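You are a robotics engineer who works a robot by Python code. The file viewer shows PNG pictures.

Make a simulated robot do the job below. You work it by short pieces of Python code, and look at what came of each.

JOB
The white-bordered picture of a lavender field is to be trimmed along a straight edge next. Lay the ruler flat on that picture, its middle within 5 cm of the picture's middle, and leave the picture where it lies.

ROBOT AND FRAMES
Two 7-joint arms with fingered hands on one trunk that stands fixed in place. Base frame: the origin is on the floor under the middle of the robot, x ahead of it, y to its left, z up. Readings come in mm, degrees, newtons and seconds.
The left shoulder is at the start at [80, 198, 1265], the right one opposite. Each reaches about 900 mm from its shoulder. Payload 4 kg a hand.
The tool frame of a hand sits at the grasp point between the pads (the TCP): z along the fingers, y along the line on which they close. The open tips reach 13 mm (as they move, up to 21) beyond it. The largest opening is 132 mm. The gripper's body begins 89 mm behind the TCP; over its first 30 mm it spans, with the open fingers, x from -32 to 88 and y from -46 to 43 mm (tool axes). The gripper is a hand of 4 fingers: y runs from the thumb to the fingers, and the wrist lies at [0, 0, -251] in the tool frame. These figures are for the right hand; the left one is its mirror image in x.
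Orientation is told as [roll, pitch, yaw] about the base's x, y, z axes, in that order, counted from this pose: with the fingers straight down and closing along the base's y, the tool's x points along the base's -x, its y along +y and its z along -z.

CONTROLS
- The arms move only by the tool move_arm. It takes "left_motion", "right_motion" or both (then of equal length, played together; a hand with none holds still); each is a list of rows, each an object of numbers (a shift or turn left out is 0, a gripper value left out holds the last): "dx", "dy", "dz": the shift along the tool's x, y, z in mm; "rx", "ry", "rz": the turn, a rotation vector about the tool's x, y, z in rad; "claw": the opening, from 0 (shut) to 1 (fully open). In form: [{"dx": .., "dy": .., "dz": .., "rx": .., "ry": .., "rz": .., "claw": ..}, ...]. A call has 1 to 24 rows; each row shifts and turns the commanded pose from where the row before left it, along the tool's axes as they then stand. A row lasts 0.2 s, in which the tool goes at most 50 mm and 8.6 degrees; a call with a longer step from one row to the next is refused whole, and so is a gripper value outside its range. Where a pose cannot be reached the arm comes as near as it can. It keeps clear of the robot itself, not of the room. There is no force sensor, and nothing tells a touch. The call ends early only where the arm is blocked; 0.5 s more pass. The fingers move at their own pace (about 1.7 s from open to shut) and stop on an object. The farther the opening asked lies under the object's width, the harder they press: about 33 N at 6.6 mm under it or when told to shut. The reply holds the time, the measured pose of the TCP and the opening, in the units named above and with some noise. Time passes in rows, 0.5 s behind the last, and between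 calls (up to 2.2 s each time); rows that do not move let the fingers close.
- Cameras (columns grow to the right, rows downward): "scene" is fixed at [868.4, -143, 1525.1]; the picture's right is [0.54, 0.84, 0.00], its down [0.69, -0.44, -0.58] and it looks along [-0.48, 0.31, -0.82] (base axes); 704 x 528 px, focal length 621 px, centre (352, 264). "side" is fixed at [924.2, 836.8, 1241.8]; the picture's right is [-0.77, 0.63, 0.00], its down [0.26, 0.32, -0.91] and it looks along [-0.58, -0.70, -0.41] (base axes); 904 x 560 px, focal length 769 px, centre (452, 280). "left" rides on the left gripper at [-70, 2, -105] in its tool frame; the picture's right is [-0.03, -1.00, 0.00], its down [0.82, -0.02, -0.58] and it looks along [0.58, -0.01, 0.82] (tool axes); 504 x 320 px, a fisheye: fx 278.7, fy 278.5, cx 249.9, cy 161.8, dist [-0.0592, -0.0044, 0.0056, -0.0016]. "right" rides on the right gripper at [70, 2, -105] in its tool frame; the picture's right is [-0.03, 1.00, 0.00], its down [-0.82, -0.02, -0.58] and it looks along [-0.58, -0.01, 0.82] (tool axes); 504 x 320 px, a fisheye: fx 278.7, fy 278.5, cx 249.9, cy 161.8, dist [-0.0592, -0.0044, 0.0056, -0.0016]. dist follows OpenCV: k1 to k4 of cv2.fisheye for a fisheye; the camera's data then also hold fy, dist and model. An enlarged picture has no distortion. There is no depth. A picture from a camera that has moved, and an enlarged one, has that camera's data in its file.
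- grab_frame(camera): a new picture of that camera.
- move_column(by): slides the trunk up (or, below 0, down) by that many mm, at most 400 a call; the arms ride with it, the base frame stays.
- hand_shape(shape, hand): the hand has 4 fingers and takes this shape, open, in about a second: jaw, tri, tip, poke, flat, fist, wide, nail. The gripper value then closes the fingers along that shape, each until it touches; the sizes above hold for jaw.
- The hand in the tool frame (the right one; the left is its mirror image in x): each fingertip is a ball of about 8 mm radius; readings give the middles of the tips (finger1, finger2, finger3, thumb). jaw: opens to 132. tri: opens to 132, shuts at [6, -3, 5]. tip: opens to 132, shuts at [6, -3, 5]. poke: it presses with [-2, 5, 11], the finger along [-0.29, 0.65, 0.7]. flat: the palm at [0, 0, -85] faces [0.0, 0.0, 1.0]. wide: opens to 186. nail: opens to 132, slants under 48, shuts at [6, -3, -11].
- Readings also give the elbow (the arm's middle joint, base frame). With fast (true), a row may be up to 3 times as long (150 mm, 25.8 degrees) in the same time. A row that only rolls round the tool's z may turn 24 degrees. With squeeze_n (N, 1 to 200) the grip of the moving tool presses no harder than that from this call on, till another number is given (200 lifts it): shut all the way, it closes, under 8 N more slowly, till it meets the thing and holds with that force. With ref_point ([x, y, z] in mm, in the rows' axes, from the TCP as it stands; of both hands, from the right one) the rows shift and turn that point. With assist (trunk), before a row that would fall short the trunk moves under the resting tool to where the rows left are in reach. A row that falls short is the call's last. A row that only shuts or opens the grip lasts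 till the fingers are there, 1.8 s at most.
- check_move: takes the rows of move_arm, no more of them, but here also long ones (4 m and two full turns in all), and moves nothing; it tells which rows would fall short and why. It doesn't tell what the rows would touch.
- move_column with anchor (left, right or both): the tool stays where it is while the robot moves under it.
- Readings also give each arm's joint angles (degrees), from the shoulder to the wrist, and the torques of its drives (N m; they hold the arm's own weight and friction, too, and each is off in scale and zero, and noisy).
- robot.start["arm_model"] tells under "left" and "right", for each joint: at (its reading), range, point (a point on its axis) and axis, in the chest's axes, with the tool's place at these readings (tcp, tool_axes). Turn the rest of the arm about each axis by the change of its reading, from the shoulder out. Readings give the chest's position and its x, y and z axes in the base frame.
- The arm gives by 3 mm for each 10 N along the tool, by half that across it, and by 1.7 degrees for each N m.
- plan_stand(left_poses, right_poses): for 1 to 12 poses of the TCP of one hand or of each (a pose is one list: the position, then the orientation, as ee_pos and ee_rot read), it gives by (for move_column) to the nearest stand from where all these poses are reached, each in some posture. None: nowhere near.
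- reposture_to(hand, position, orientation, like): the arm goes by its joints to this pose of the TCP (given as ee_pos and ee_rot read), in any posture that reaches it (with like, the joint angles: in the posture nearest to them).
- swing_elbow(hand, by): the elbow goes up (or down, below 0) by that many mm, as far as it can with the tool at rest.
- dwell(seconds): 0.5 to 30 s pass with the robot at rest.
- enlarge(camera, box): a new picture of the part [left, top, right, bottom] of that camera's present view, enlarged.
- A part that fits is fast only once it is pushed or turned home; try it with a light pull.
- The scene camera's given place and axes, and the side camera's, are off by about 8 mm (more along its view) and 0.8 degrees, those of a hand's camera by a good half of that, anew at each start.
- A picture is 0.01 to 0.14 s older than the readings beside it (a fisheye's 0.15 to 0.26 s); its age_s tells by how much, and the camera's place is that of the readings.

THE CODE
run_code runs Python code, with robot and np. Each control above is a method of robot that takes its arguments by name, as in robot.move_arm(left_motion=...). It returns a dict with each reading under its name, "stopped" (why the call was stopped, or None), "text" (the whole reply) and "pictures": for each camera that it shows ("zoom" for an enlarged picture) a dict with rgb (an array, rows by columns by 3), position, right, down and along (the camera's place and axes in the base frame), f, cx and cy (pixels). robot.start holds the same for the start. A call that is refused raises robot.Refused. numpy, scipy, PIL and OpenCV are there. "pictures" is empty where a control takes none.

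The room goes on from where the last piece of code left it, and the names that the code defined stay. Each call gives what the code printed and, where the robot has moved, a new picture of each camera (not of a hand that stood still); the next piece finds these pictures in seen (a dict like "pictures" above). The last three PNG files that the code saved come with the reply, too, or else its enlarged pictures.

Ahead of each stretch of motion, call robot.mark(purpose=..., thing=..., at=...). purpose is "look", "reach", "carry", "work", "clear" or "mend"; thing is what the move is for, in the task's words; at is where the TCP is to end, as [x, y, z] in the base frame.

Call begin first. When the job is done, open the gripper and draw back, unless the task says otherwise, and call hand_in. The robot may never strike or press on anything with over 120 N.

Request:
begin()

```text
The code runs in /workdir/runs/start0.
time: 0.0
left_ee_pos: [406.7, 591.6, 900.2]
left_ee_rot: [-0.1, 0.1, -0.1]
left_opening: 132.0
left_shape: jaw
left_fingertips: [[-17.4, 74.9, 4.8], [18.1, 74.3, 5.4], [17.6, -73.8, 5.0], [-18.3, -73.5, 4.3]]
left_joint angles: [50.3, 22.7, 32.5, 62.3, 108.1, 161.4, 147.8]
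left_joint torques: [-1.06, 12.55, 11.45, 8.38, 0.05, -0.1, 0.03]
left_elbow: [222.9, 368.8, 1043.9]
right_ee_pos: [306.6, -83.1, 926.9]
right_ee_rot: [0.0, 0.1, -0.1]
right_opening: 132.1
right_shape: jaw
right_fingertips: [[18.2, 73.6, 5.2], [-18.4, 74.7, 5.6], [-17.6, -73.6, 4.8], [17.9, -73.7, 5.2]]
right_joint angles: [-26.7, -64.1, 95.1, 87.2, 105.9, 163.9, 42.6]
right_joint torques: [-0.32, 1.91, 12.38, 7.04, -0.16, 0.07, 0.0]
right_elbow: [51.9, -213.4, 1067.0]
trunk travel left (down, up): [-675.0, 165.0]
chest position: [1.2, 1.0, 1264.1]
chest axes: [[1.0, 0.0, -0.0013], [0.0, 1.0, -0.0013], [0.0013, 0.0013, 1.0]]
at 0 s; pictures: scene, right, left, side
```

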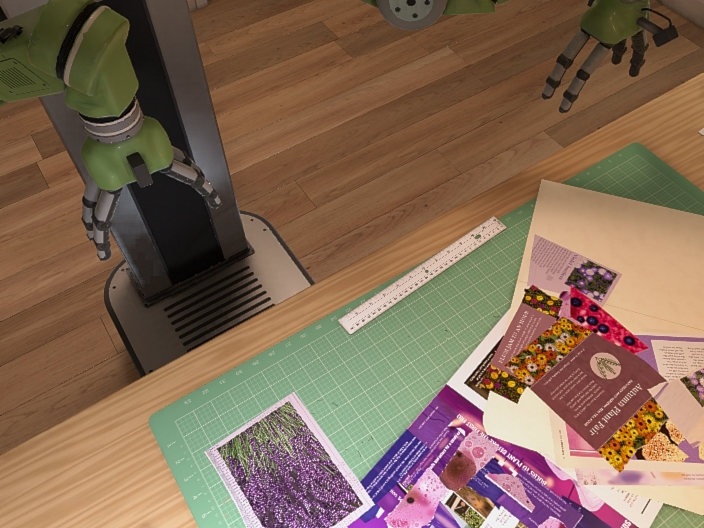

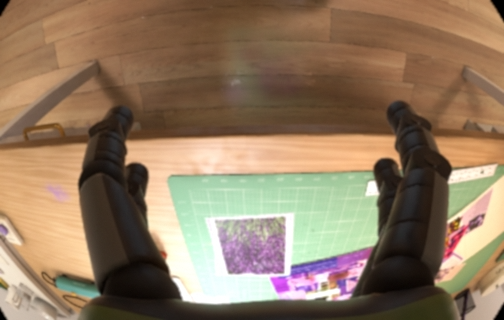

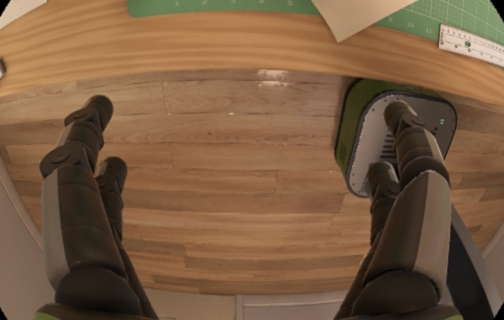

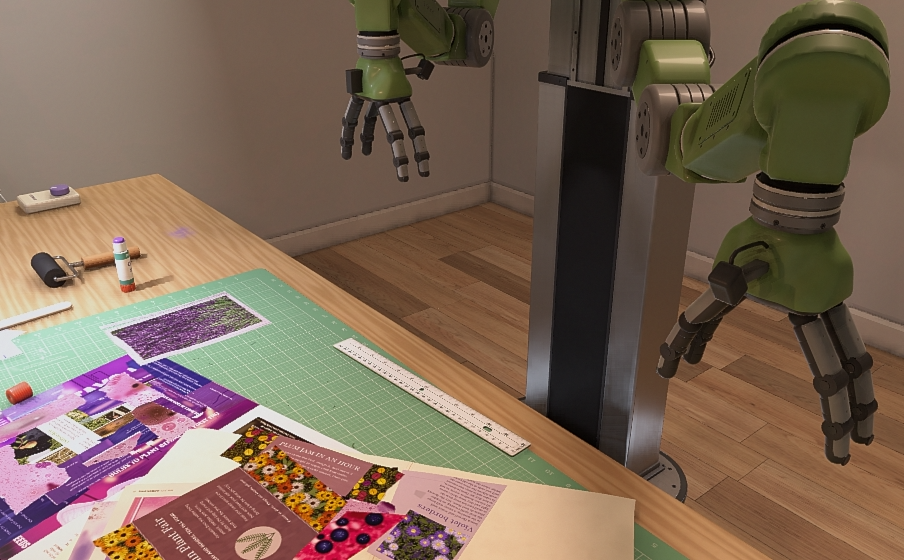

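```python
import numpy as np, cv2
from PIL import Image
print(robot.start.keys())
for k,v in robot.start['pictures'].items():
    print(k,{a:(b if a!='rgb' else b.shape) for a,b in v.items()})
print(robot.start['arm_model'])
z1=robot.enlarge(camera='scene',box=[320,195,520,345])['pictures']['zoom']
z2=robot.enlarge(camera='side',box=[320,320,550,470])['pictures']['zoom']
z3=robot.enlarge(camera='side',box=[90,270,290,390])['pictures']['zoom']
for n,z in zip('abc',(z1,z2,z3)):
    print({a:(b if a!='rgb' else b.shape) for a,b in z.items()})
    Image.fromarray(z['rgb']).save(f'z{n}.png')
```

```text
dict_keys(['stopped', 'text', 'time', 'left_ee_pos', 'left_ee_rot', 'left_opening', 'left_shape', 'left_fingertips', 'left_joint angles', 'left_joint torques', 'left_elbow', 'right_ee_pos', 'right_ee_rot', 'right_opening', 'right_shape', 'right_fingertips', 'right_joint angles', 'right_joint torques', 'right_elbow', 'trunk travel left (down, up)', 'chest position', 'chest axes', 'pictures', 'arm_model'])
scene {'position': array([ 868.4, -143. , 1525.1]), 'right': array([0.5429, 0.8398, 0.    ]), 'down': array([ 0.6863, -0.4437, -0.5763]), 'along': array([-0.484 ,  0.3129, -0.8172]), 'f': 621.0, 'cx': 352.0, 'cy': 264.0, 'age_s': 0.023, 'rgb': (528, 704, 3)}
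right {'position': array([ 238.1,  -80.2, 1033.3]), 'right': array([2.640e-02, 9.997e-01, 5.000e-04]), 'down': array([ 0.8155, -0.0219,  0.5783]), 'along': array([ 0.5781, -0.0148, -0.8158]), 'f': 278.7, 'cx': 249.9, 'cy': 161.8, 'fy': 278.5, 'dist': array([-0.0592, -0.0044,  0.0056, -0.0016]), 'model': 'fisheye', 'age_s': 0.168, 'rgb': (320, 504, 3)}
left {'position': array([ 474.9,  593.6, 1004.9]), 'right': array([ 0.0247, -0.9997,  0.0013]), 'down': array([-0.8156, -0.0194,  0.5783]), 'along': array([-0.5781, -0.0153, -0.8159]), 'f': 278.7, 'cx': 249.9, 'cy': 161.8, 'fy': 278.5, 'dist': array([-0.0592, -0.0044,  0.0056, -0.0016]), 'model': 'fisheye', 'age_s': 0.212, 'rgb': (320, 504, 3)}
side {'position': array([ 924.2,  836.8, 1241.8]), 'right': array([-0.7727,  0.6348,  0.    ]), 'down': array([ 0.2628,  0.3199, -0.9103]), 'along': array([-0.5778, -0.7034, -0.4139]), 'f': 769.3, 'cx': 452.0, 'cy': 280.0, 'age_s': 0.029, 'rgb': (560, 904, 3)}
{'left': {'at': [50.32, 22.7, 32.45, 62.3, 108.12, 161.41, 147.8], 'range': [[-107.0, 107.0], [-66.0, 124.0], [-26.0, 95.0], [2.0, 147.0], [-164.0, 164.0], [-164.0, 164.0], [-172.0, 172.0]], 'point': [[78.2, 195.8, 100.5], [78.4, 195.9, 0.5], [119.9, 246.0, -154.3], [221.2, 368.0, -220.4], [287.1, 447.5, -207.2], [404.5, 589.0, -111.2], [404.6, 589.2, -181.2]], 'axis': [[-0.0013, -0.0013, 1.0], [0.7697, -0.6385, 0.0002], [0.7697, -0.6385, 0.0002], [0.7697, -0.6385, 0.0002], [-0.566, -0.6824, -0.4626], [-0.7336, -0.4623, 0.4982], [-0.0017, -0.0017, 1.0]], 'slides': [False, False, False, False, False, False, False], 'tcp': [404.9, 589.5, -362.6], 'tool_axes': [[-1.0, 0.0, -0.0016], [0.0, 1.0, 0.0016], [0.0017, 0.0017, -1.0]]}, 'right': {'at': [-26.71, -64.13, 95.08, 87.23, 105.87, 163.85, 42.58], 'range': [[-107.0, 107.0], [-66.0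, 124.0], [-26.0, 95.0], [2.0, 147.0], [-164.0, 164.0], [-164.0, 164.0], [-172.0, 172.0]], 'point': [[78.2, -199.3, 100.0], [78.4, -199.1, 0.0], [-56.5, -267.0, -73.5], [48.4, -214.1, -198.8], [140.4, -167.8, -184.3], [303.7, -85.7, -86.0], [303.9, -85.5, -156.0]], 'axis': [[0.0013, 0.0013, -1.0], [0.4494, -0.8933, -0.0006], [0.4494, -0.8933, -0.0006], [0.4494, -0.8933, -0.0006], [0.7868, 0.3955, 0.4738], [0.6394, 0.5871, -0.4964], [0.0032, 0.0029, -1.0]], 'slides': [False, False, False, False, False, False, False], 'tcp': [304.5, -85.0, -337.4], 'tool_axes': [[-1.0, 0.0003, -0.0032], [0.0003, 1.0, 0.0029], [0.0032, 0.0029, -1.0]]}}
{'position': array([ 868.4, -143. , 1525.1]), 'right': array([0.5429, 0.8398, 0.    ]), 'down': array([ 0.6863, -0.4437, -0.5763]), 'along': array([-0.484 ,  0.3129, -0.8172]), 'f': 2186.1, 'cx': 112.6, 'cy': 242.9, 'age_s': 0.023, 'rgb': (528, 704, 3)}
{'position': array([ 924.2,  836.8, 1241.8]), 'right': array([-0.7727,  0.6348,  0.    ]), 'down': array([ 0.2628,  0.3199, -0.9103]), 'along': array([-0.5778, -0.7034, -0.4139]), 'f': 2872.0, 'cx': 515.5, 'cy': -149.3, 'age_s': 0.029, 'rgb': (560, 904, 3)}
{'position': array([ 924.2,  836.8, 1241.8]), 'right': array([-0.7727,  0.6348,  0.    ]), 'down': array([ 0.2628,  0.3199, -0.9103]), 'along': array([-0.5778, -0.7034, -0.4139]), 'f': 3477.2, 'cx': 1636.2, 'cy': 54.0, 'age_s': 0.029, 'rgb': (560, 904, 3)}
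at 0 s; pictures: za.png, zb.png, zc.png
```

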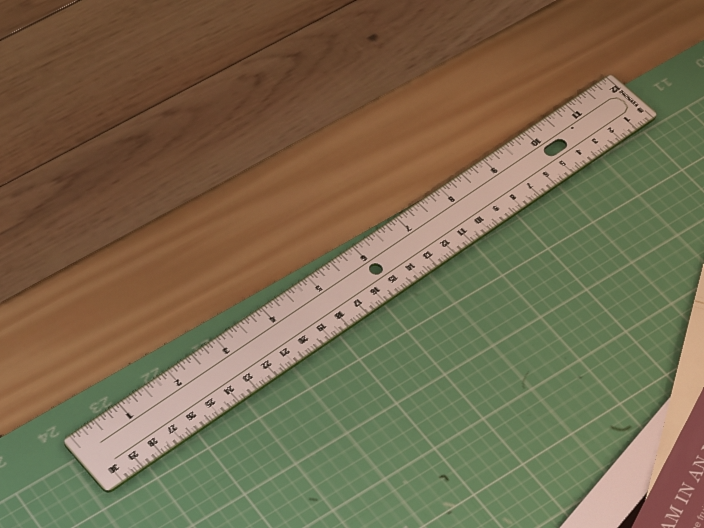

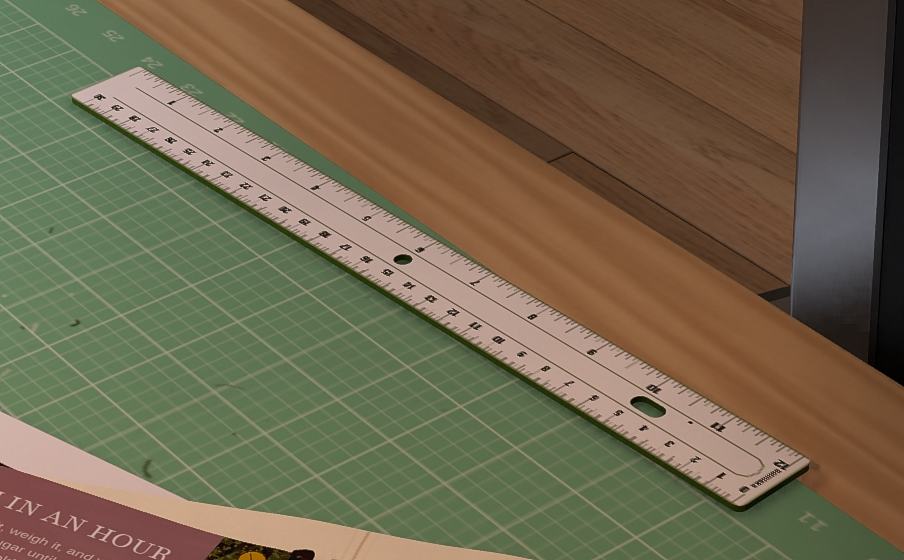

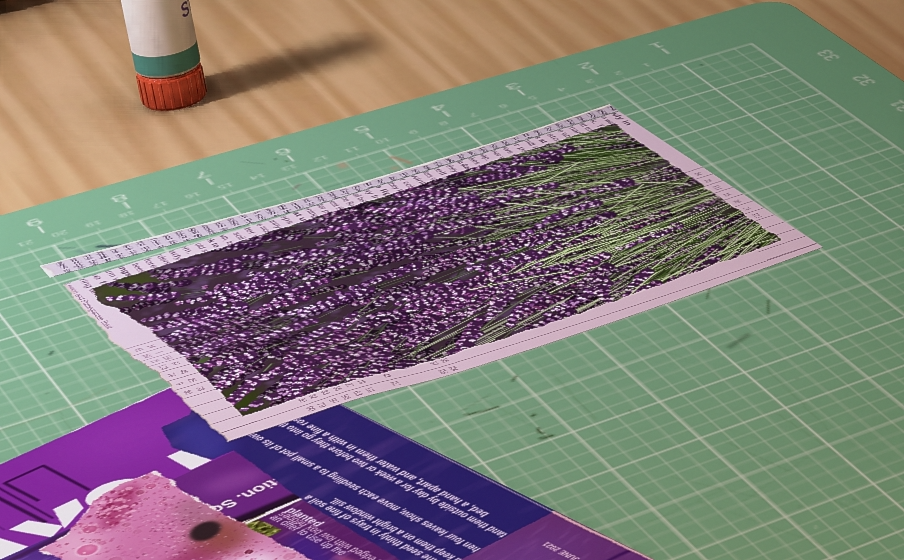

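```python
def ray(c,u,v):
    if c.get('model')=='fisheye':
        K=np.array([[c['f'],0,c['cx']],[0,c['fy'],c['cy']],[0,0,1]])
        x,y=cv2.fisheye.undistortPoints(np.array([[[u,v]]],float),K,np.array(c['dist']))[0,0]
    else:
        x=(u-c['cx'])/c['f']; y=(v-c['cy'])/c['f']
    d=c['along']+x*c['right']+y*c['down']
    return np.array(c['position'],float), d/np.linalg.norm(d)
def tri(rs):
    A=np.zeros((3,3));b=np.zeros(3)
    for o,d in rs:
        M=np.eye(3)-np.outer(d,d);A+=M;b+=M@o
    p=np.linalg.solve(A,b)
    return p,[np.linalg.norm(np.cross(p-o,d)) for o,d in rs]
def onz(c,u,v,z):
    o,d=ray(c,u,v);return o+d*(z-o[2])/d[2]
def proj(c,p):
    q=np.array(p)-c['position'];x,y,z=q@c['right'],q@c['down'],q@c['along']
    if c.get('model')=='fisheye':
        r=np.hypot(x,y);th=np.arctan2(r,z);k=c['dist']
        td=th*(1+k[0]*th**2+k[1]*th**4+k[2]*th**6+k[3]*th**8)
        return np.array([c['cx']+c['f']*td*x/r,c['cy']+c['fy']*td*y/r])
    return np.array([c['cx']+c['f']*x/z,c['cy']+c['f']*y/z])
np.set_printoptions(precision=1,suppress=True)
sc=dict(A=(65,440),B=(108,491),C=(656,115),D=(611,74),H=(376,269),O=(555,147))
sd=dict(A=(138,67),B=(72,96),C=(738,506),D=(808,464),H=(402,259),O=(648,406))
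P={}
for k in sc:
    p,e=tri([ray(z1,*sc[k]),ray(z2,*sd[k])]);P[k]=p;print(k,p,np.array(e))
print(np.linalg.norm(P['A']-P['D']),np.linalg.norm(P['B']-P['C']),np.linalg.norm(P['A']-P['B']),np.linalg.norm(P['C']-P['D']))
z4=robot.enlarge(camera='scene',box=[190,378,390,528])['pictures']['zoom']
z5=robot.enlarge(camera='right',box=[150,140,400,300])['pictures']['zoom']
z6=robot.enlarge(camera='right',box=[350,130,504,230])['pictures']['zoom']
for n,z in zip('abc',(z4,z5,z6)):
    print({a:(b if a!='rgb' else b.shape) for a,b in z.items()})
    Image.fromarray(z['rgb']).save(f'z{n}.png')
```

```text
A [479.9  82.9 762.4] [7.1 7.1]
B [508.1  85.  761.8] [7.5 7.5]
C [485.8 391.4 764.1] [4.2 4.2]
D [457.4 389.8 763.9] [3.6 3.6]
H [482.6 237.7 763.2] [5.8 5.8]
O [474.7 342.5 763.9] [4.7 4.7]
307.79034369540244 307.2049221481438 28.294630555608684 28.461731605254933
{'position': array([ 868.4, -143. , 1525.1]), 'right': array([0.5, 0.8, 0. ]), 'down': array([ 0.7, -0.4, -0.6]), 'along': array([-0.5,  0.3, -0.8]), 'f': 2186.1, 'cx': 570.2, 'cy': -401.3, 'age_s': 0.023, 'rgb': (528, 704, 3)}
{'position': array([ 238.1,  -80.2, 1033.3]), 'right': array([0., 1., 0.]), 'down': array([ 0.8, -0. ,  0.6]), 'along': array([ 0.6, -0. , -0.8]), 'f': 449.6, 'cx': 190.4, 'cy': 127.4, 'age_s': 0.168, 'rgb': (504, 504, 3)}
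{'position': array([ 238.1,  -80.2, 1033.3]), 'right': array([0., 1., 0.]), 'down': array([ 0.8, -0. ,  0.6]), 'along': array([ 0.6, -0. , -0.8]), 'f': 442.3, 'cx': -167.9, 'cy': 202.1, 'age_s': 0.168, 'rgb': (504, 504, 3)}
at 0 s; pictures: za.png, zb.png, zc.png
```

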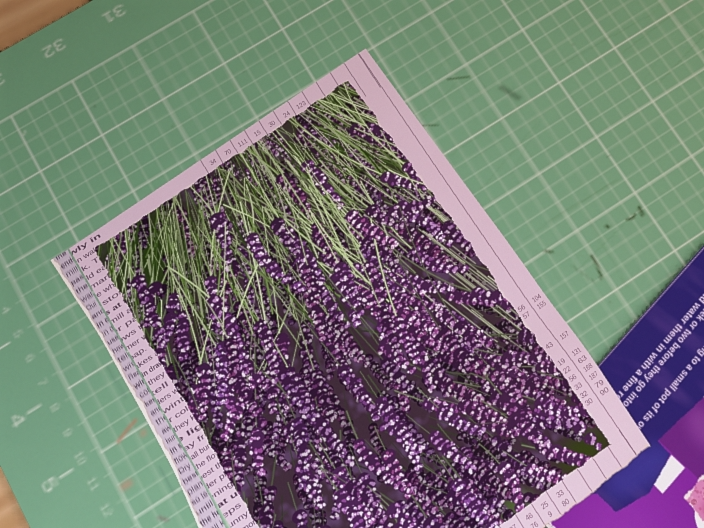

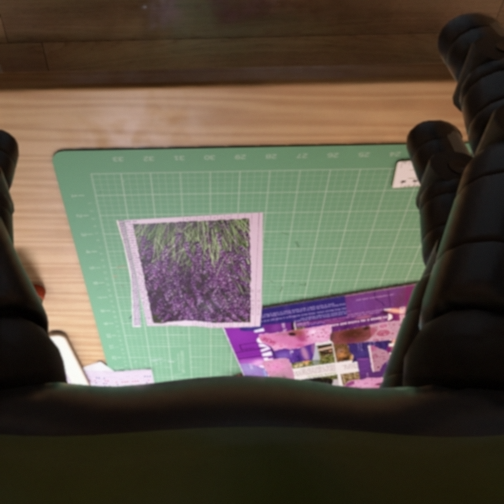

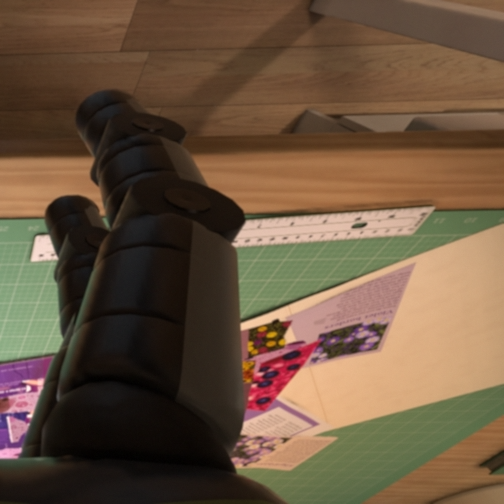

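```python
from scipy.spatial.transform import Rotation as Rot
R0=np.diag([-1.,1,-1])
def Rof(rpy): return Rot.from_euler('xyz',rpy,degrees=True).as_matrix()@R0
S=robot.start
tips={}
for h in ('left','right'):
    R=Rof(S[h+'_ee_rot']);tips[h]=np.array(S[h+'_ee_pos'])+np.array(S[h+'_fingertips'])@R.T
    print(h,tips[h])
    for cn in ('scene','side'):
        print(cn,[proj(S['pictures'][cn],t) for t in tips[h]])
def zoom(cam,box): return robot.enlarge(camera=cam,box=box)['pictures']['zoom']
def drawpts(z,pts,r=None):
    im=z['rgb'].copy()
    for p in pts:
        u,v=proj(z,p);d=np.linalg.norm(p-z['position'])
        cv2.circle(im,(int(round(u)),int(round(v))),int(r*z['f']/d) if r else 3,(255,255,0),1)
    return im
zsr=zoom('scene',[70,150,240,278]);zsl=zoom('scene',[520,10,680,130]);zdr=zoom('side',[310,100,470,200]);zdl=zoom('side',[640,325,900,485])
Image.fromarray(np.hstack([drawpts(zsr,tips['right'],8),drawpts(zsl,tips['left'],8)])).save('za.png')
Image.fromarray(drawpts(zdr,tips['right'],8)).save('zb.png')
Image.fromarray(drawpts(zdl,tips['left'],8)).save('zc.png')
```

```text
left [[424.2 666.5 895.2]
 [388.7 665.9 894.7]
 [389.  517.8 895.4]
 [424.9 518.1 896. ]]
scene [array([629.1,  73.8]), array([612. ,  62.4]), array([543.9,  95.1]), array([560.7, 107.9])]
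side [array([839.6, 460.6]), array([861.7, 441.8]), array([691.9, 362.6]), array([667.2, 375.7])]
right [[ 288.5   -9.5  921.7]
 [ 325.1   -8.4  921.3]
 [ 324.1 -156.7  922.1]
 [ 288.6 -156.8  921.7]]
scene [array([197.7, 180.6]), array([210.5, 198.2]), array([ 98.4, 247.5]), array([ 88.6, 228.4])]
side [array([419.7, 177.1]), array([399.2, 182.5]), array([343. , 159.5]), array([362.4, 155.8])]
at 0 s; pictures: za.png, zb.png, zc.png
```

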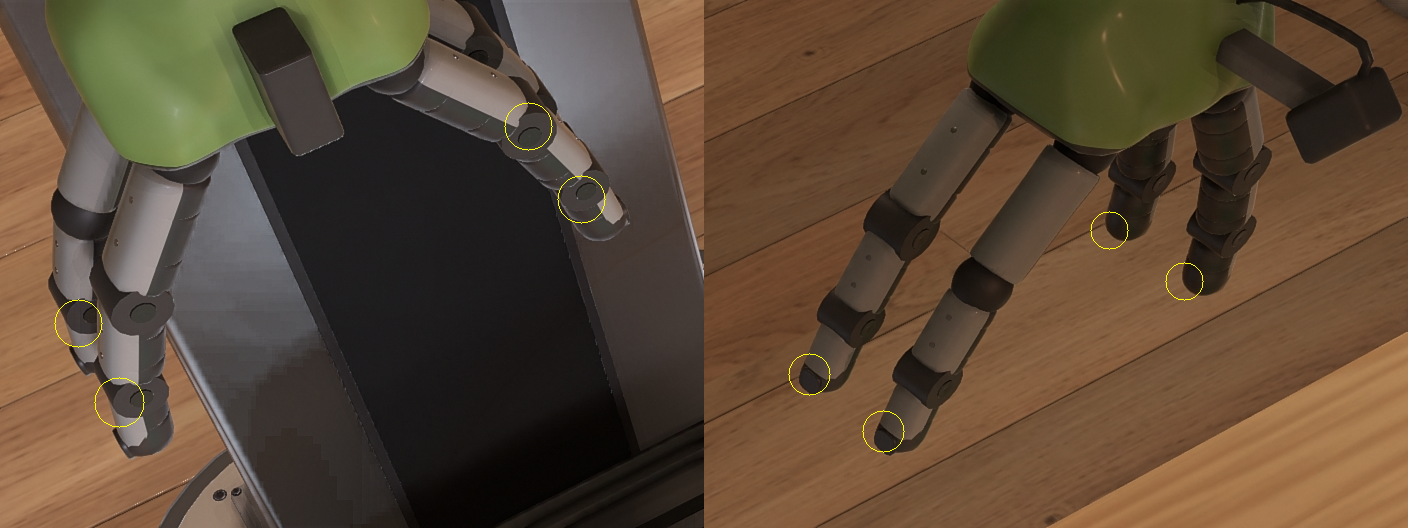

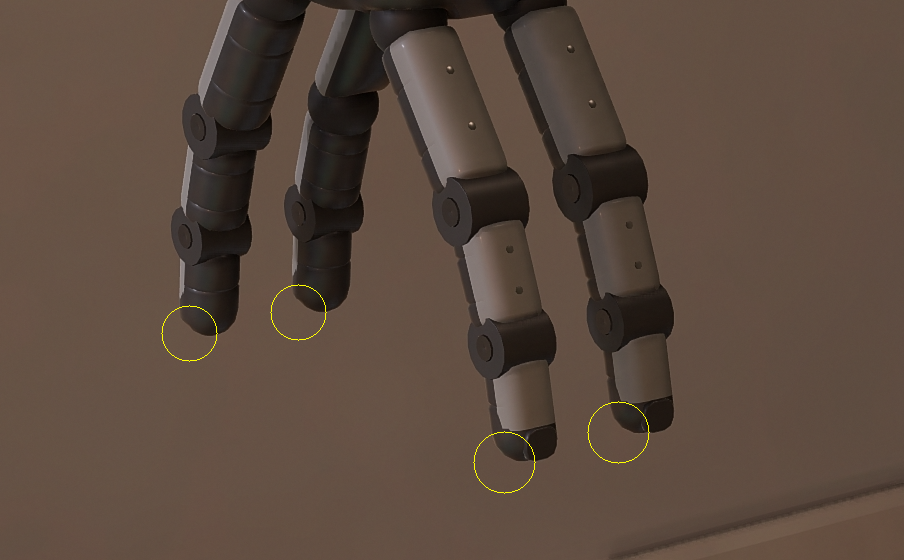

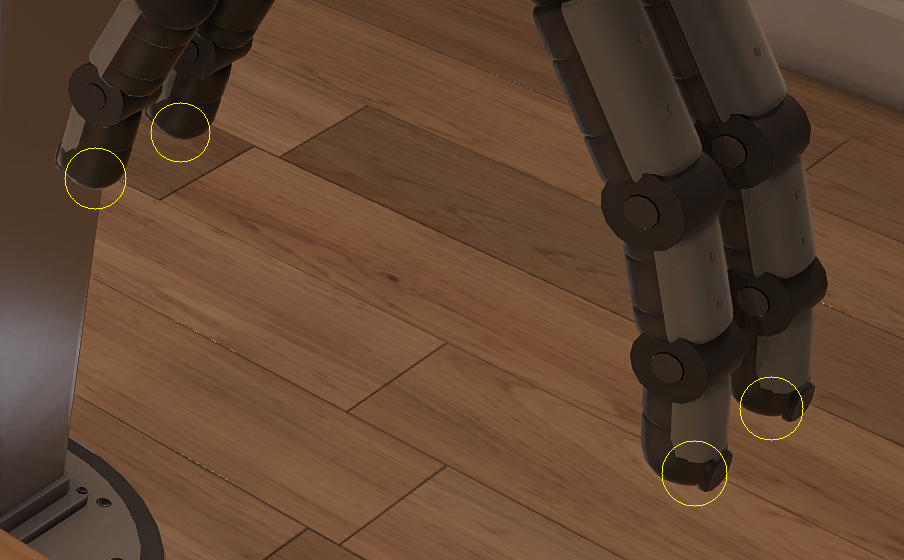

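```python
zl1=zoom('left',[414,0,504,90]); zl2=zoom('left',[290,0,380,90]); zl3=zoom('left',[90,0,180,90])
zr1=zoom('right',[155,160,245,250]); zr2=zoom('right',[225,195,315,285]); zr3=zoom('right',[420,145,504,229]); zr4=zoom('right',[330,150,410,230])
Image.fromarray(np.hstack([z['rgb'] for z in (zl1,zl2,zl3)])).save('za.png')
Image.fromarray(np.vstack([np.hstack([z['rgb'] for z in (zr1,zr2)]),np.hstack([z['rgb'] for z in (zr4,zr3)])])).save('zb.png')
zs5=zoom('scene',[510,125,680,252]);zs6=zoom('scene',[130,385,290,505])
Image.fromarray(np.hstack([z['rgb'] for z in (zs5,zs6)])).save('zc.png')
print([z['rgb'].shape for z in (zl1,zl2,zl3,zr1,zr2,zr3,zr4,zs5,zs6)])
```

```text
[(504, 504, 3), (504, 504, 3), (504, 504, 3), (504, 504, 3), (504, 504, 3), (504, 504, 3), (504, 504, 3), (528, 704, 3), (528, 704, 3)]
at 0 s; pictures: za.png, zb.png, zc.png
```

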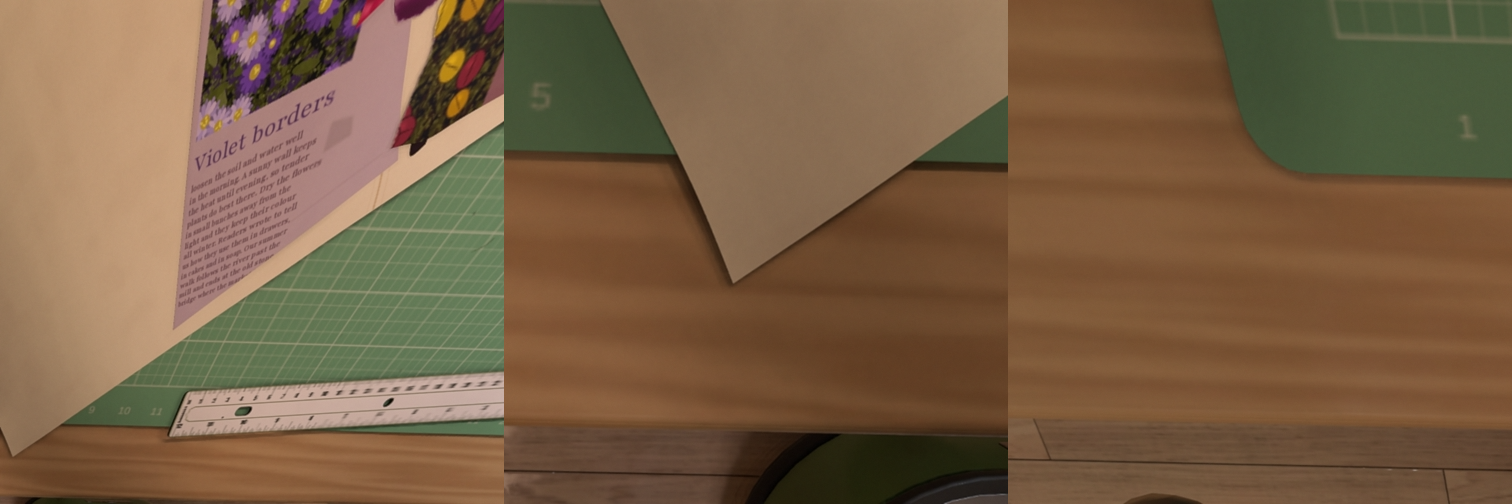

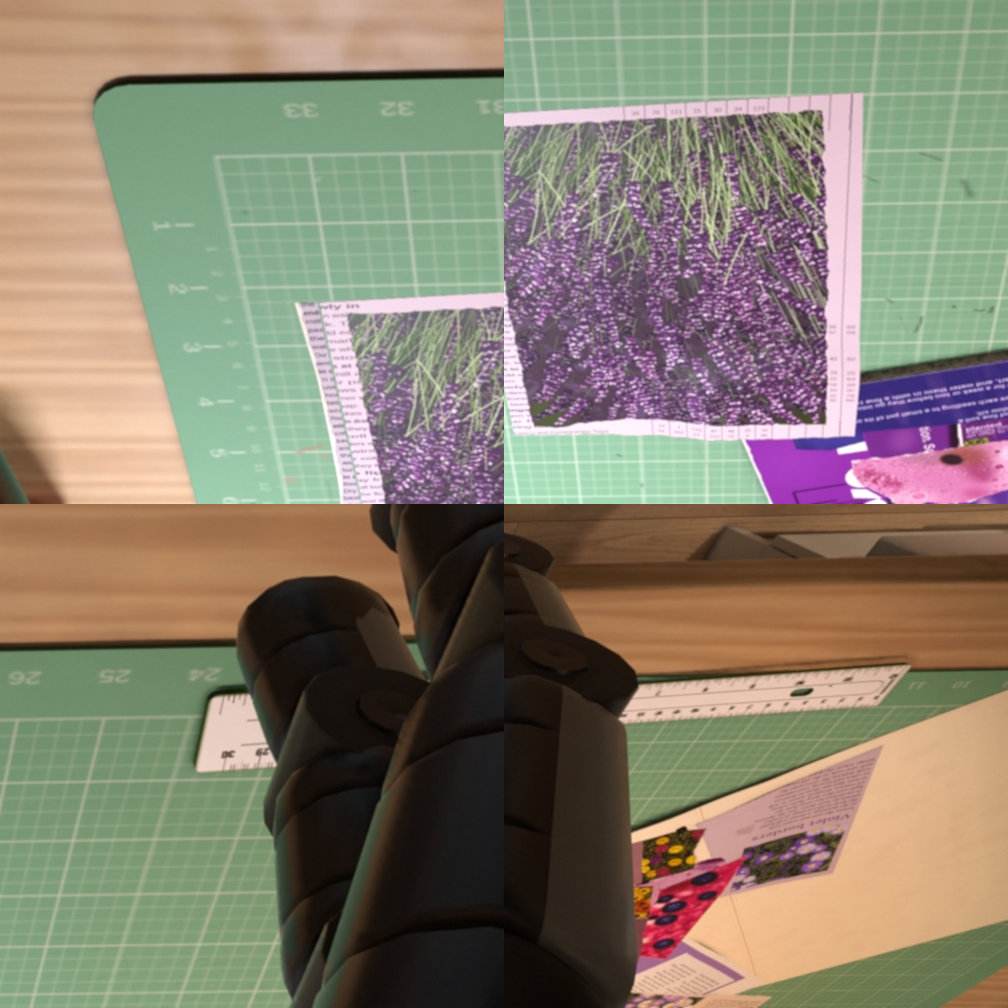

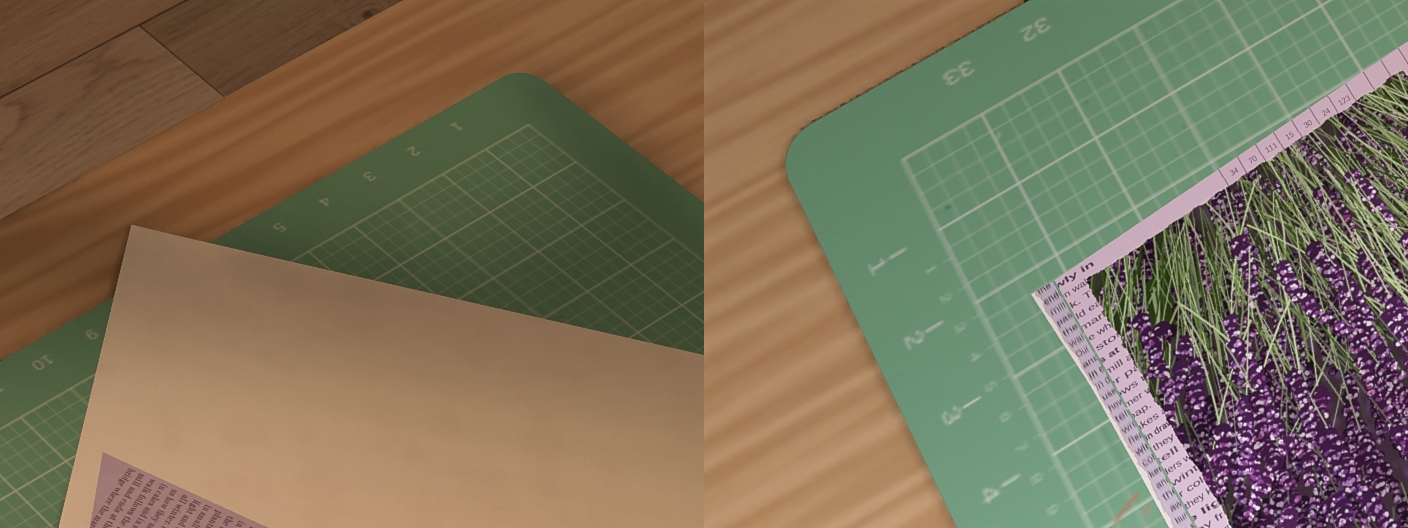

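```python
from scipy.optimize import least_squares
side0=S['pictures']['side']
obs=[] # (camname, camdict, point, uv, sigma px)
def add(cn,c,d,s):
    for k,uv in d.items(): obs.append((cn,c,k,np.array(uv,float),s))
add('scene',z1,sc,1.5);add('side',z2,sd,1.5)
add('scene',zs6,dict(G34=(199,158),P3=(327,293)),1.5);add('right',zr1,dict(G34=(216,157),P3=(295,303)),1.5)
add('side',z3,dict(G34=(754,43),P1=(821,247),P2=(227,441),P3=(610,104)),1.5)
add('scene',zs5,dict(G0=(529,124),K=(131,225),V=(103,453)),1.5);add('left',zl3,dict(G0=(329,37)),2);add('left',zl2,dict(K=(229,284)),1.5)
add('left',zl1,dict(K=(13,457),V=(173,329),C=(186,391),D=(167,437),H=(389,402),O=(243,411)),1.5)
add('right',zr3,dict(V=(379,242),C=(374,202),D=(408,159),O=(297,188)),1.5);add('right',zr4,dict(A=(208,188),B=(195,268)),2)
add('side',side0,dict(K=(634.5,499),V=(507,485)),1)
add('scene',z4,dict(P1=(366,49),P2=(650,449)),1.5);add('right',zr2,dict(P1=(359,94),P2=(350,437)),1.5)
known={f'r{i}':tips['right'][i] for i in range(4)};known.update({f'l{i}':tips['left'][i] for i in range(4)})
add('scene',zsr,dict(r1=(603,216),r2=(147,431)),4)
add('scene',zsl,dict(l0=(501,273),l1=(426,220),l2=(122,371),l3=(196,430)),4)
add('side',zdr,dict(r2=(209,307),r3=(322,284),r1=(525,431),r0=(641,403)),4)
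add('side',zdl,dict(l3=(97,158),l2=(183,110),l0=(680,450),l1=(763,383)),4)
cams=['scene','side','left','right']
def corr(c,x,cn):
    # x: shift and rotation in the camera's own axes
    M=np.array([c['right'],c['down'],c['along']]).T
    M2=M@Rot.from_rotvec(np.radians(x[3:])).as_matrix()
    d=dict(c);d['position']=c['position']+M@x[:3];d['right'],d['down'],d['along']=M2.T
    return d
def BA(obs,known,extra=None,verbose=True):
    names=sorted({o[2] for o in obs}-set(known))
    x0=[np.zeros(24)]+[onz(*[(o[1],*o[3]) for o in obs if o[2]==n][0],762) for n in names]
    def un(x): return {c:x[6*i:6*i+6] for i,c in enumerate(cams)},{**known,**{n:x[24+3*i:27+3*i] for i,n in enumerate(names)}}
    def res(x):
        C,Q=un(x);r=[]
        for cn,c,k,uv,s in obs: r+=list((proj(corr(c,C[cn],cn),Q[k])-uv)/s)
        for cn in cams:
            a,b=(6,.6) if cn in('scene','side') else (3,.35)
            r+=list(C[cn][:3]/a)+list(C[cn][3:]/b)
        if extra: r+=extra(Q)
        return np.array(r)
    f=least_squares(res,np.concatenate(x0),loss='soft_l1')
    C,Q=un(f.x)
    cov=np.linalg.inv(f.jac.T@f.jac);sg=np.sqrt(np.diag(cov))
    if verbose:
        print('cost',f.cost,len(f.fun)-len(f.x))
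        for c in cams: print(c,np.round(C[c],2).tolist())
        for i,n in enumerate(names): print(n,Q[n],sg[24+3*i:27+3*i])
        for (cn,c,k,uv,s) in obs:
            e=proj(corr(c,C[cn],cn),Q[k])-uv
            if np.abs(e).max()>2*s: print('  res',cn,k,e)
    return C,Q
def ex(Q): return [(Q['G0'][2]-Q['G34'][2])/.5]+[(Q[k][2]-Q['H'][2])/.3 for k in 'ABCDO']
C,Q=BA(obs,known,ex)
print(np.linalg.norm(Q['G0']-Q['G34']),np.linalg.norm(Q['A']-Q['D']),np.linalg.norm(Q['B']-Q['C']),np.linalg.norm(Q['A']-Q['B']),np.linalg.norm(Q['C']-Q['D']))
```

```text
cost 20.73692858420546 81
scene [-0.52, -6.23, 0.6, -0.2, -0.47, 0.66]
side [2.15, 0.27, -7.46, -0.39, -0.36, -0.07]
left [2.13, 1.21, -1.64, 0.01, -0.25, 0.02]
right [-4.42, 0.33, -11.88, -0.02, -0.54, -0.07]
A [475.5  76.9 754.2] [1.1 1.  0.8]
B [504.5  79.5 754.2] [1.  0.9 0.9]
C [481.  388.7 754.4] [1.  0.7 0.8]
D [452.  387.  754.2] [1.  0.8 0.8]
G0 [484.  683.4 752.4] [1.2 1.4 1.2]
G34 [ 484.1 -179.7  752.3] [1.1 1.2 1.1]
H [478.3 233.1 754.3] [1.  0.9 0.8]
K [433.8 507.8 752.1] [1.  0.7 1. ]
O [469.9 338.9 754.4] [1.  0.7 0.8]
P1 [534.9 -30.3 752.4] [1.  1.1 1.1]
P2 [714.4 -23.1 756.5] [1.  1.2 1.6]
P3 [ 541.9 -165.5  752.1] [1.  1.2 1.2]
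V [514.9 417.6 753.1] [1.  0.8 1. ]
  res right A [1.2 5.1]
863.083210155104 311.05420830033427 310.14417181341156 29.170625127017157 29.048772092145764
at 0 s; pictures: none, as the robot has not moved
```

```python
def projN(c,Pn):
    q=Pn-c['position'];x,y,z=q@c['right'],q@c['down'],q@c['along']
    if c.get('model')=='fisheye':
        r=np.hypot(x,y)+1e-9;th=np.arctan2(r,z);k=c['dist']
        td=th*(1+k[0]*th**2+k[1]*th**4+k[2]*th**6+k[3]*th**8)
        return c['cx']+c['f']*td*x/r,c['cy']+c['fy']*td*y/r
    return c['cx']+c['f']*x/z,c['cy']+c['f']*y/z
def ortho(c,xr,yr,z,s,grid=50):
    # picture: up = +x, left = +y
    xs=np.arange(xr[1],xr[0],-1/s);ys=np.arange(yr[1],yr[0],-1/s)
    Y,X=np.meshgrid(ys,xs);u,v=projN(c,np.stack([X,Y,np.full_like(X,z)],-1))
    im=cv2.remap(c['rgb'],u.astype('f4'),v.astype('f4'),cv2.INTER_CUBIC)
    if grid:
        for x in np.arange(np.ceil(xr[0]/grid)*grid,xr[1],grid):
            r=int((xr[1]-x)*s);cv2.line(im,(0,r),(10,r),(255,255,0),1);cv2.putText(im,str(int(x)),(12,r+4),0,.4,(255,255,0),1)
        for y in np.arange(np.ceil(yr[0]/grid)*grid,yr[1],grid):
            k=int((yr[1]-y)*s);cv2.line(im,(k,0),(k,10),(255,255,0),1);cv2.putText(im,str(int(y)),(k-12,22),0,.4,(255,255,0),1)
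    return im
zw=zoom('side',[0,200,400,448])
Image.fromarray(ortho(corr(zw,C['side'],'side'),(400,900),(-400,200),752.3,1.8)).save('za.png')
Image.fromarray(np.vstack([ortho(corr(z1,C['scene'],'scene'),(410,520),(60,400),752.3,4,10*2),ortho(corr(z2,C['side'],'side'),(410,520),(60,400),752.3,4,20)])).save('zb.png')
zm=zoom('side',[385,360,465,410]);Image.fromarray(zm['rgb']).save('zc.png')
print('glue',onz(corr(z3,C['side'],'side'),172,100,750))
```

```text
glue [ 651.2 -264.1  750. ]
at 0 s; pictures: za.png, zb.png, zc.png
```

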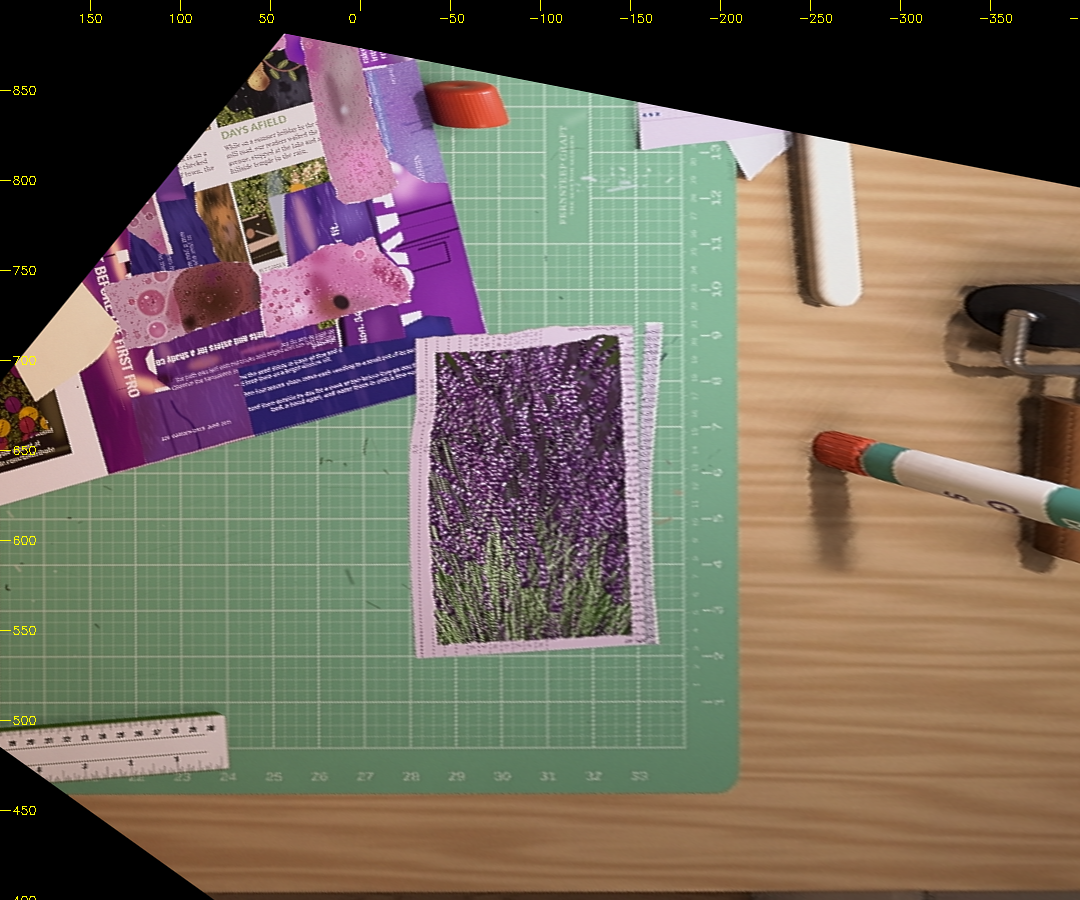

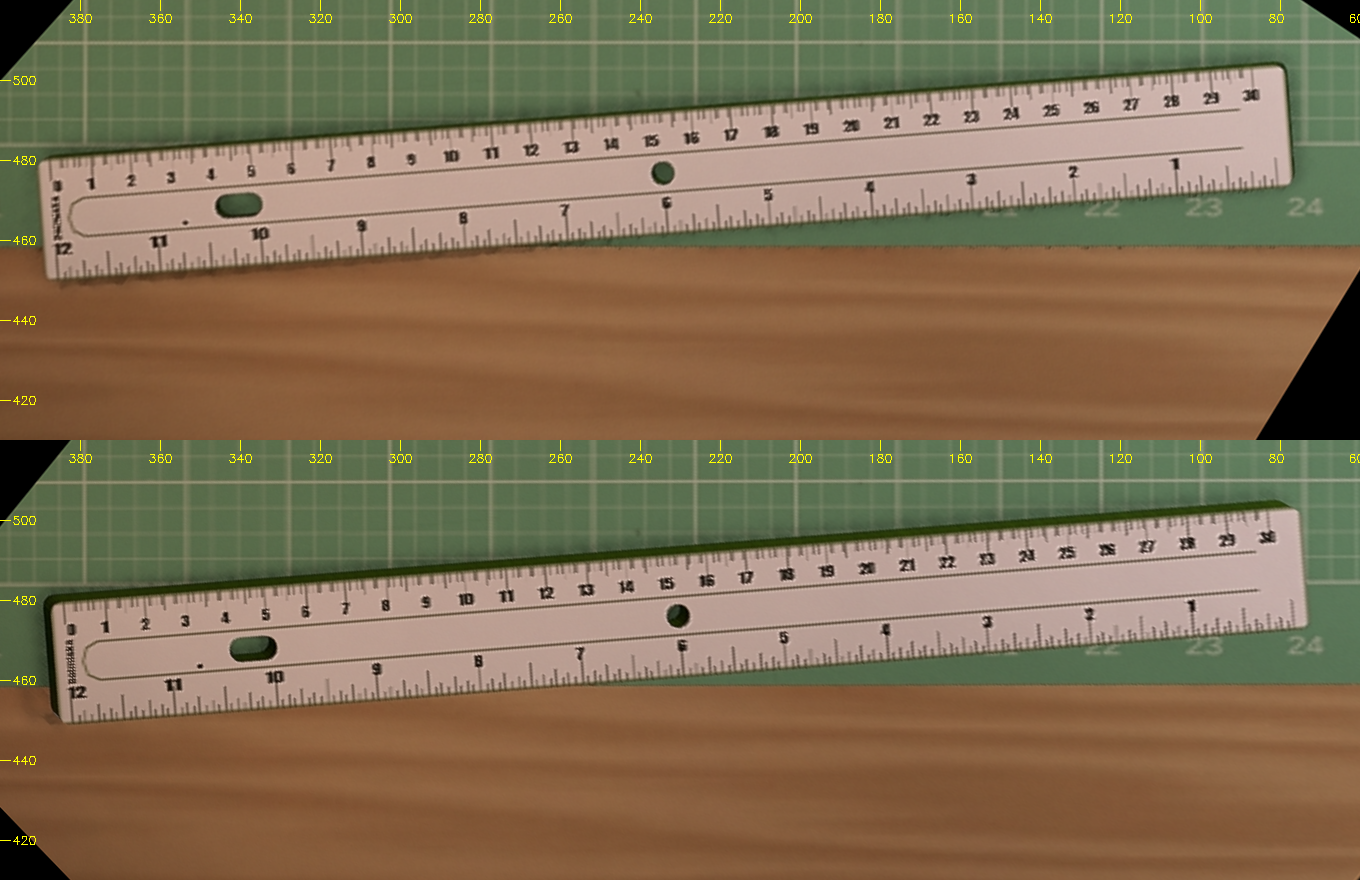

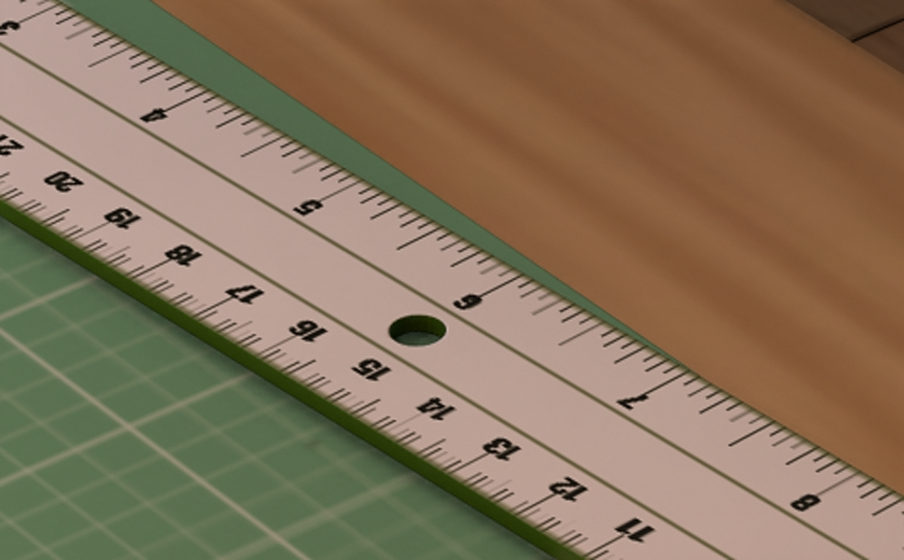

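```python
def mkrows(p0,Rm0,poses,claws=None):
    rows=[];p,Rm=np.array(p0,float),Rm0
    for i,(q,Rq) in enumerate(poses):
        d=Rm.T@(np.array(q)-p);rv=Rot.from_matrix(Rm.T@Rq).as_rotvec()
        r=dict(dx=d[0],dy=d[1],dz=d[2],rx=rv[0],ry=rv[1],rz=rv[2])
        r={k:float(v) for k,v in r.items()}
        if claws is not None and claws[i] is not None: r['claw']=float(claws[i])
        rows.append(r);p,Rm=np.array(q,float),Rq
    return rows
for h in ('right','left'):
  for yaw in (94.3,-85.7):
    Rg=Rof([0,0,yaw])
    poses=[([478,233,830],Rg),([478,233,750],Rg),([478,233,800],Rg),([612,-80,800],Rg),([612,-80,750],Rg),([590,-80,880],Rg)]
    r=robot.check_move(**{h+'_motion':mkrows(S[h+'_ee_pos'],Rof(S[h+'_ee_rot']),poses)})
    print(h,yaw,r['text'])
zf=[zoom('right',b) for b in ([90,85,150,145],[107,145,167,205],[367,83,427,143],[355,142,415,202])]
im=np.hstack([drawpts(z,tips['right'],8) for z in zf]);Image.fromarray(np.clip(im*2.,0,255).astype('u1')).save('za.png')
```

```text
right 94.3 every row is in reach
right fingertips at the last pose, as now bent (base frame): [[517.0, -104.0, 876.0], [514.0, -68.0, 876.0], [662.0, -56.0, 877.0], [665.0, -92.0, 877.0]]
right -85.7 right hand would fall short: row 1, 2, 3, 4 (row 1: joint 7 at its end (1 is at the shoulder); short by 18.0 mm and 4.0 degrees; another posture of the arm reaches the last pose; with assist the robot looks for a place from which the rows are in reach)
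right fingertips at the last pose, as now bent (base frame): [[662.0, -56.0, 877.0], [665.0, -92.0, 877.0], [517.0, -104.0, 876.0], [514.0, -68.0, 876.0]]
left 94.3 left hand would fall short: row 1, 2, 3, 4, 5, 6 (row 1: joint 6, 7 at its end (1 is at the shoulder); short by 295.0 mm and 75.0 degrees; another posture of the arm reaches the last pose; with assist the robot looks for a place from which the rows are in reach)
left fingertips at the last pose, as now bent (base frame): [[516.0, -68.0, 875.0], [518.0, -104.0, 875.0], [666.0, -93.0, 875.0], [663.0, -57.0, 875.0]]
left -85.7 left hand would fall short: row 4, 5, 6 (row 4: joint 7 at its end (1 is at the shoulder); short by 22.0 mm and 0.0 degrees; another posture of the arm reaches the last pose; with assist the robot looks for a place from which the rows are in reach)
left fingertips at the last pose, as now bent (base frame): [[666.0, -93.0, 875.0], [663.0, -57.0, 875.0], [516.0, -68.0, 875.0], [518.0, -104.0, 875.0]]
at 0 s; pictures: scene, side
```

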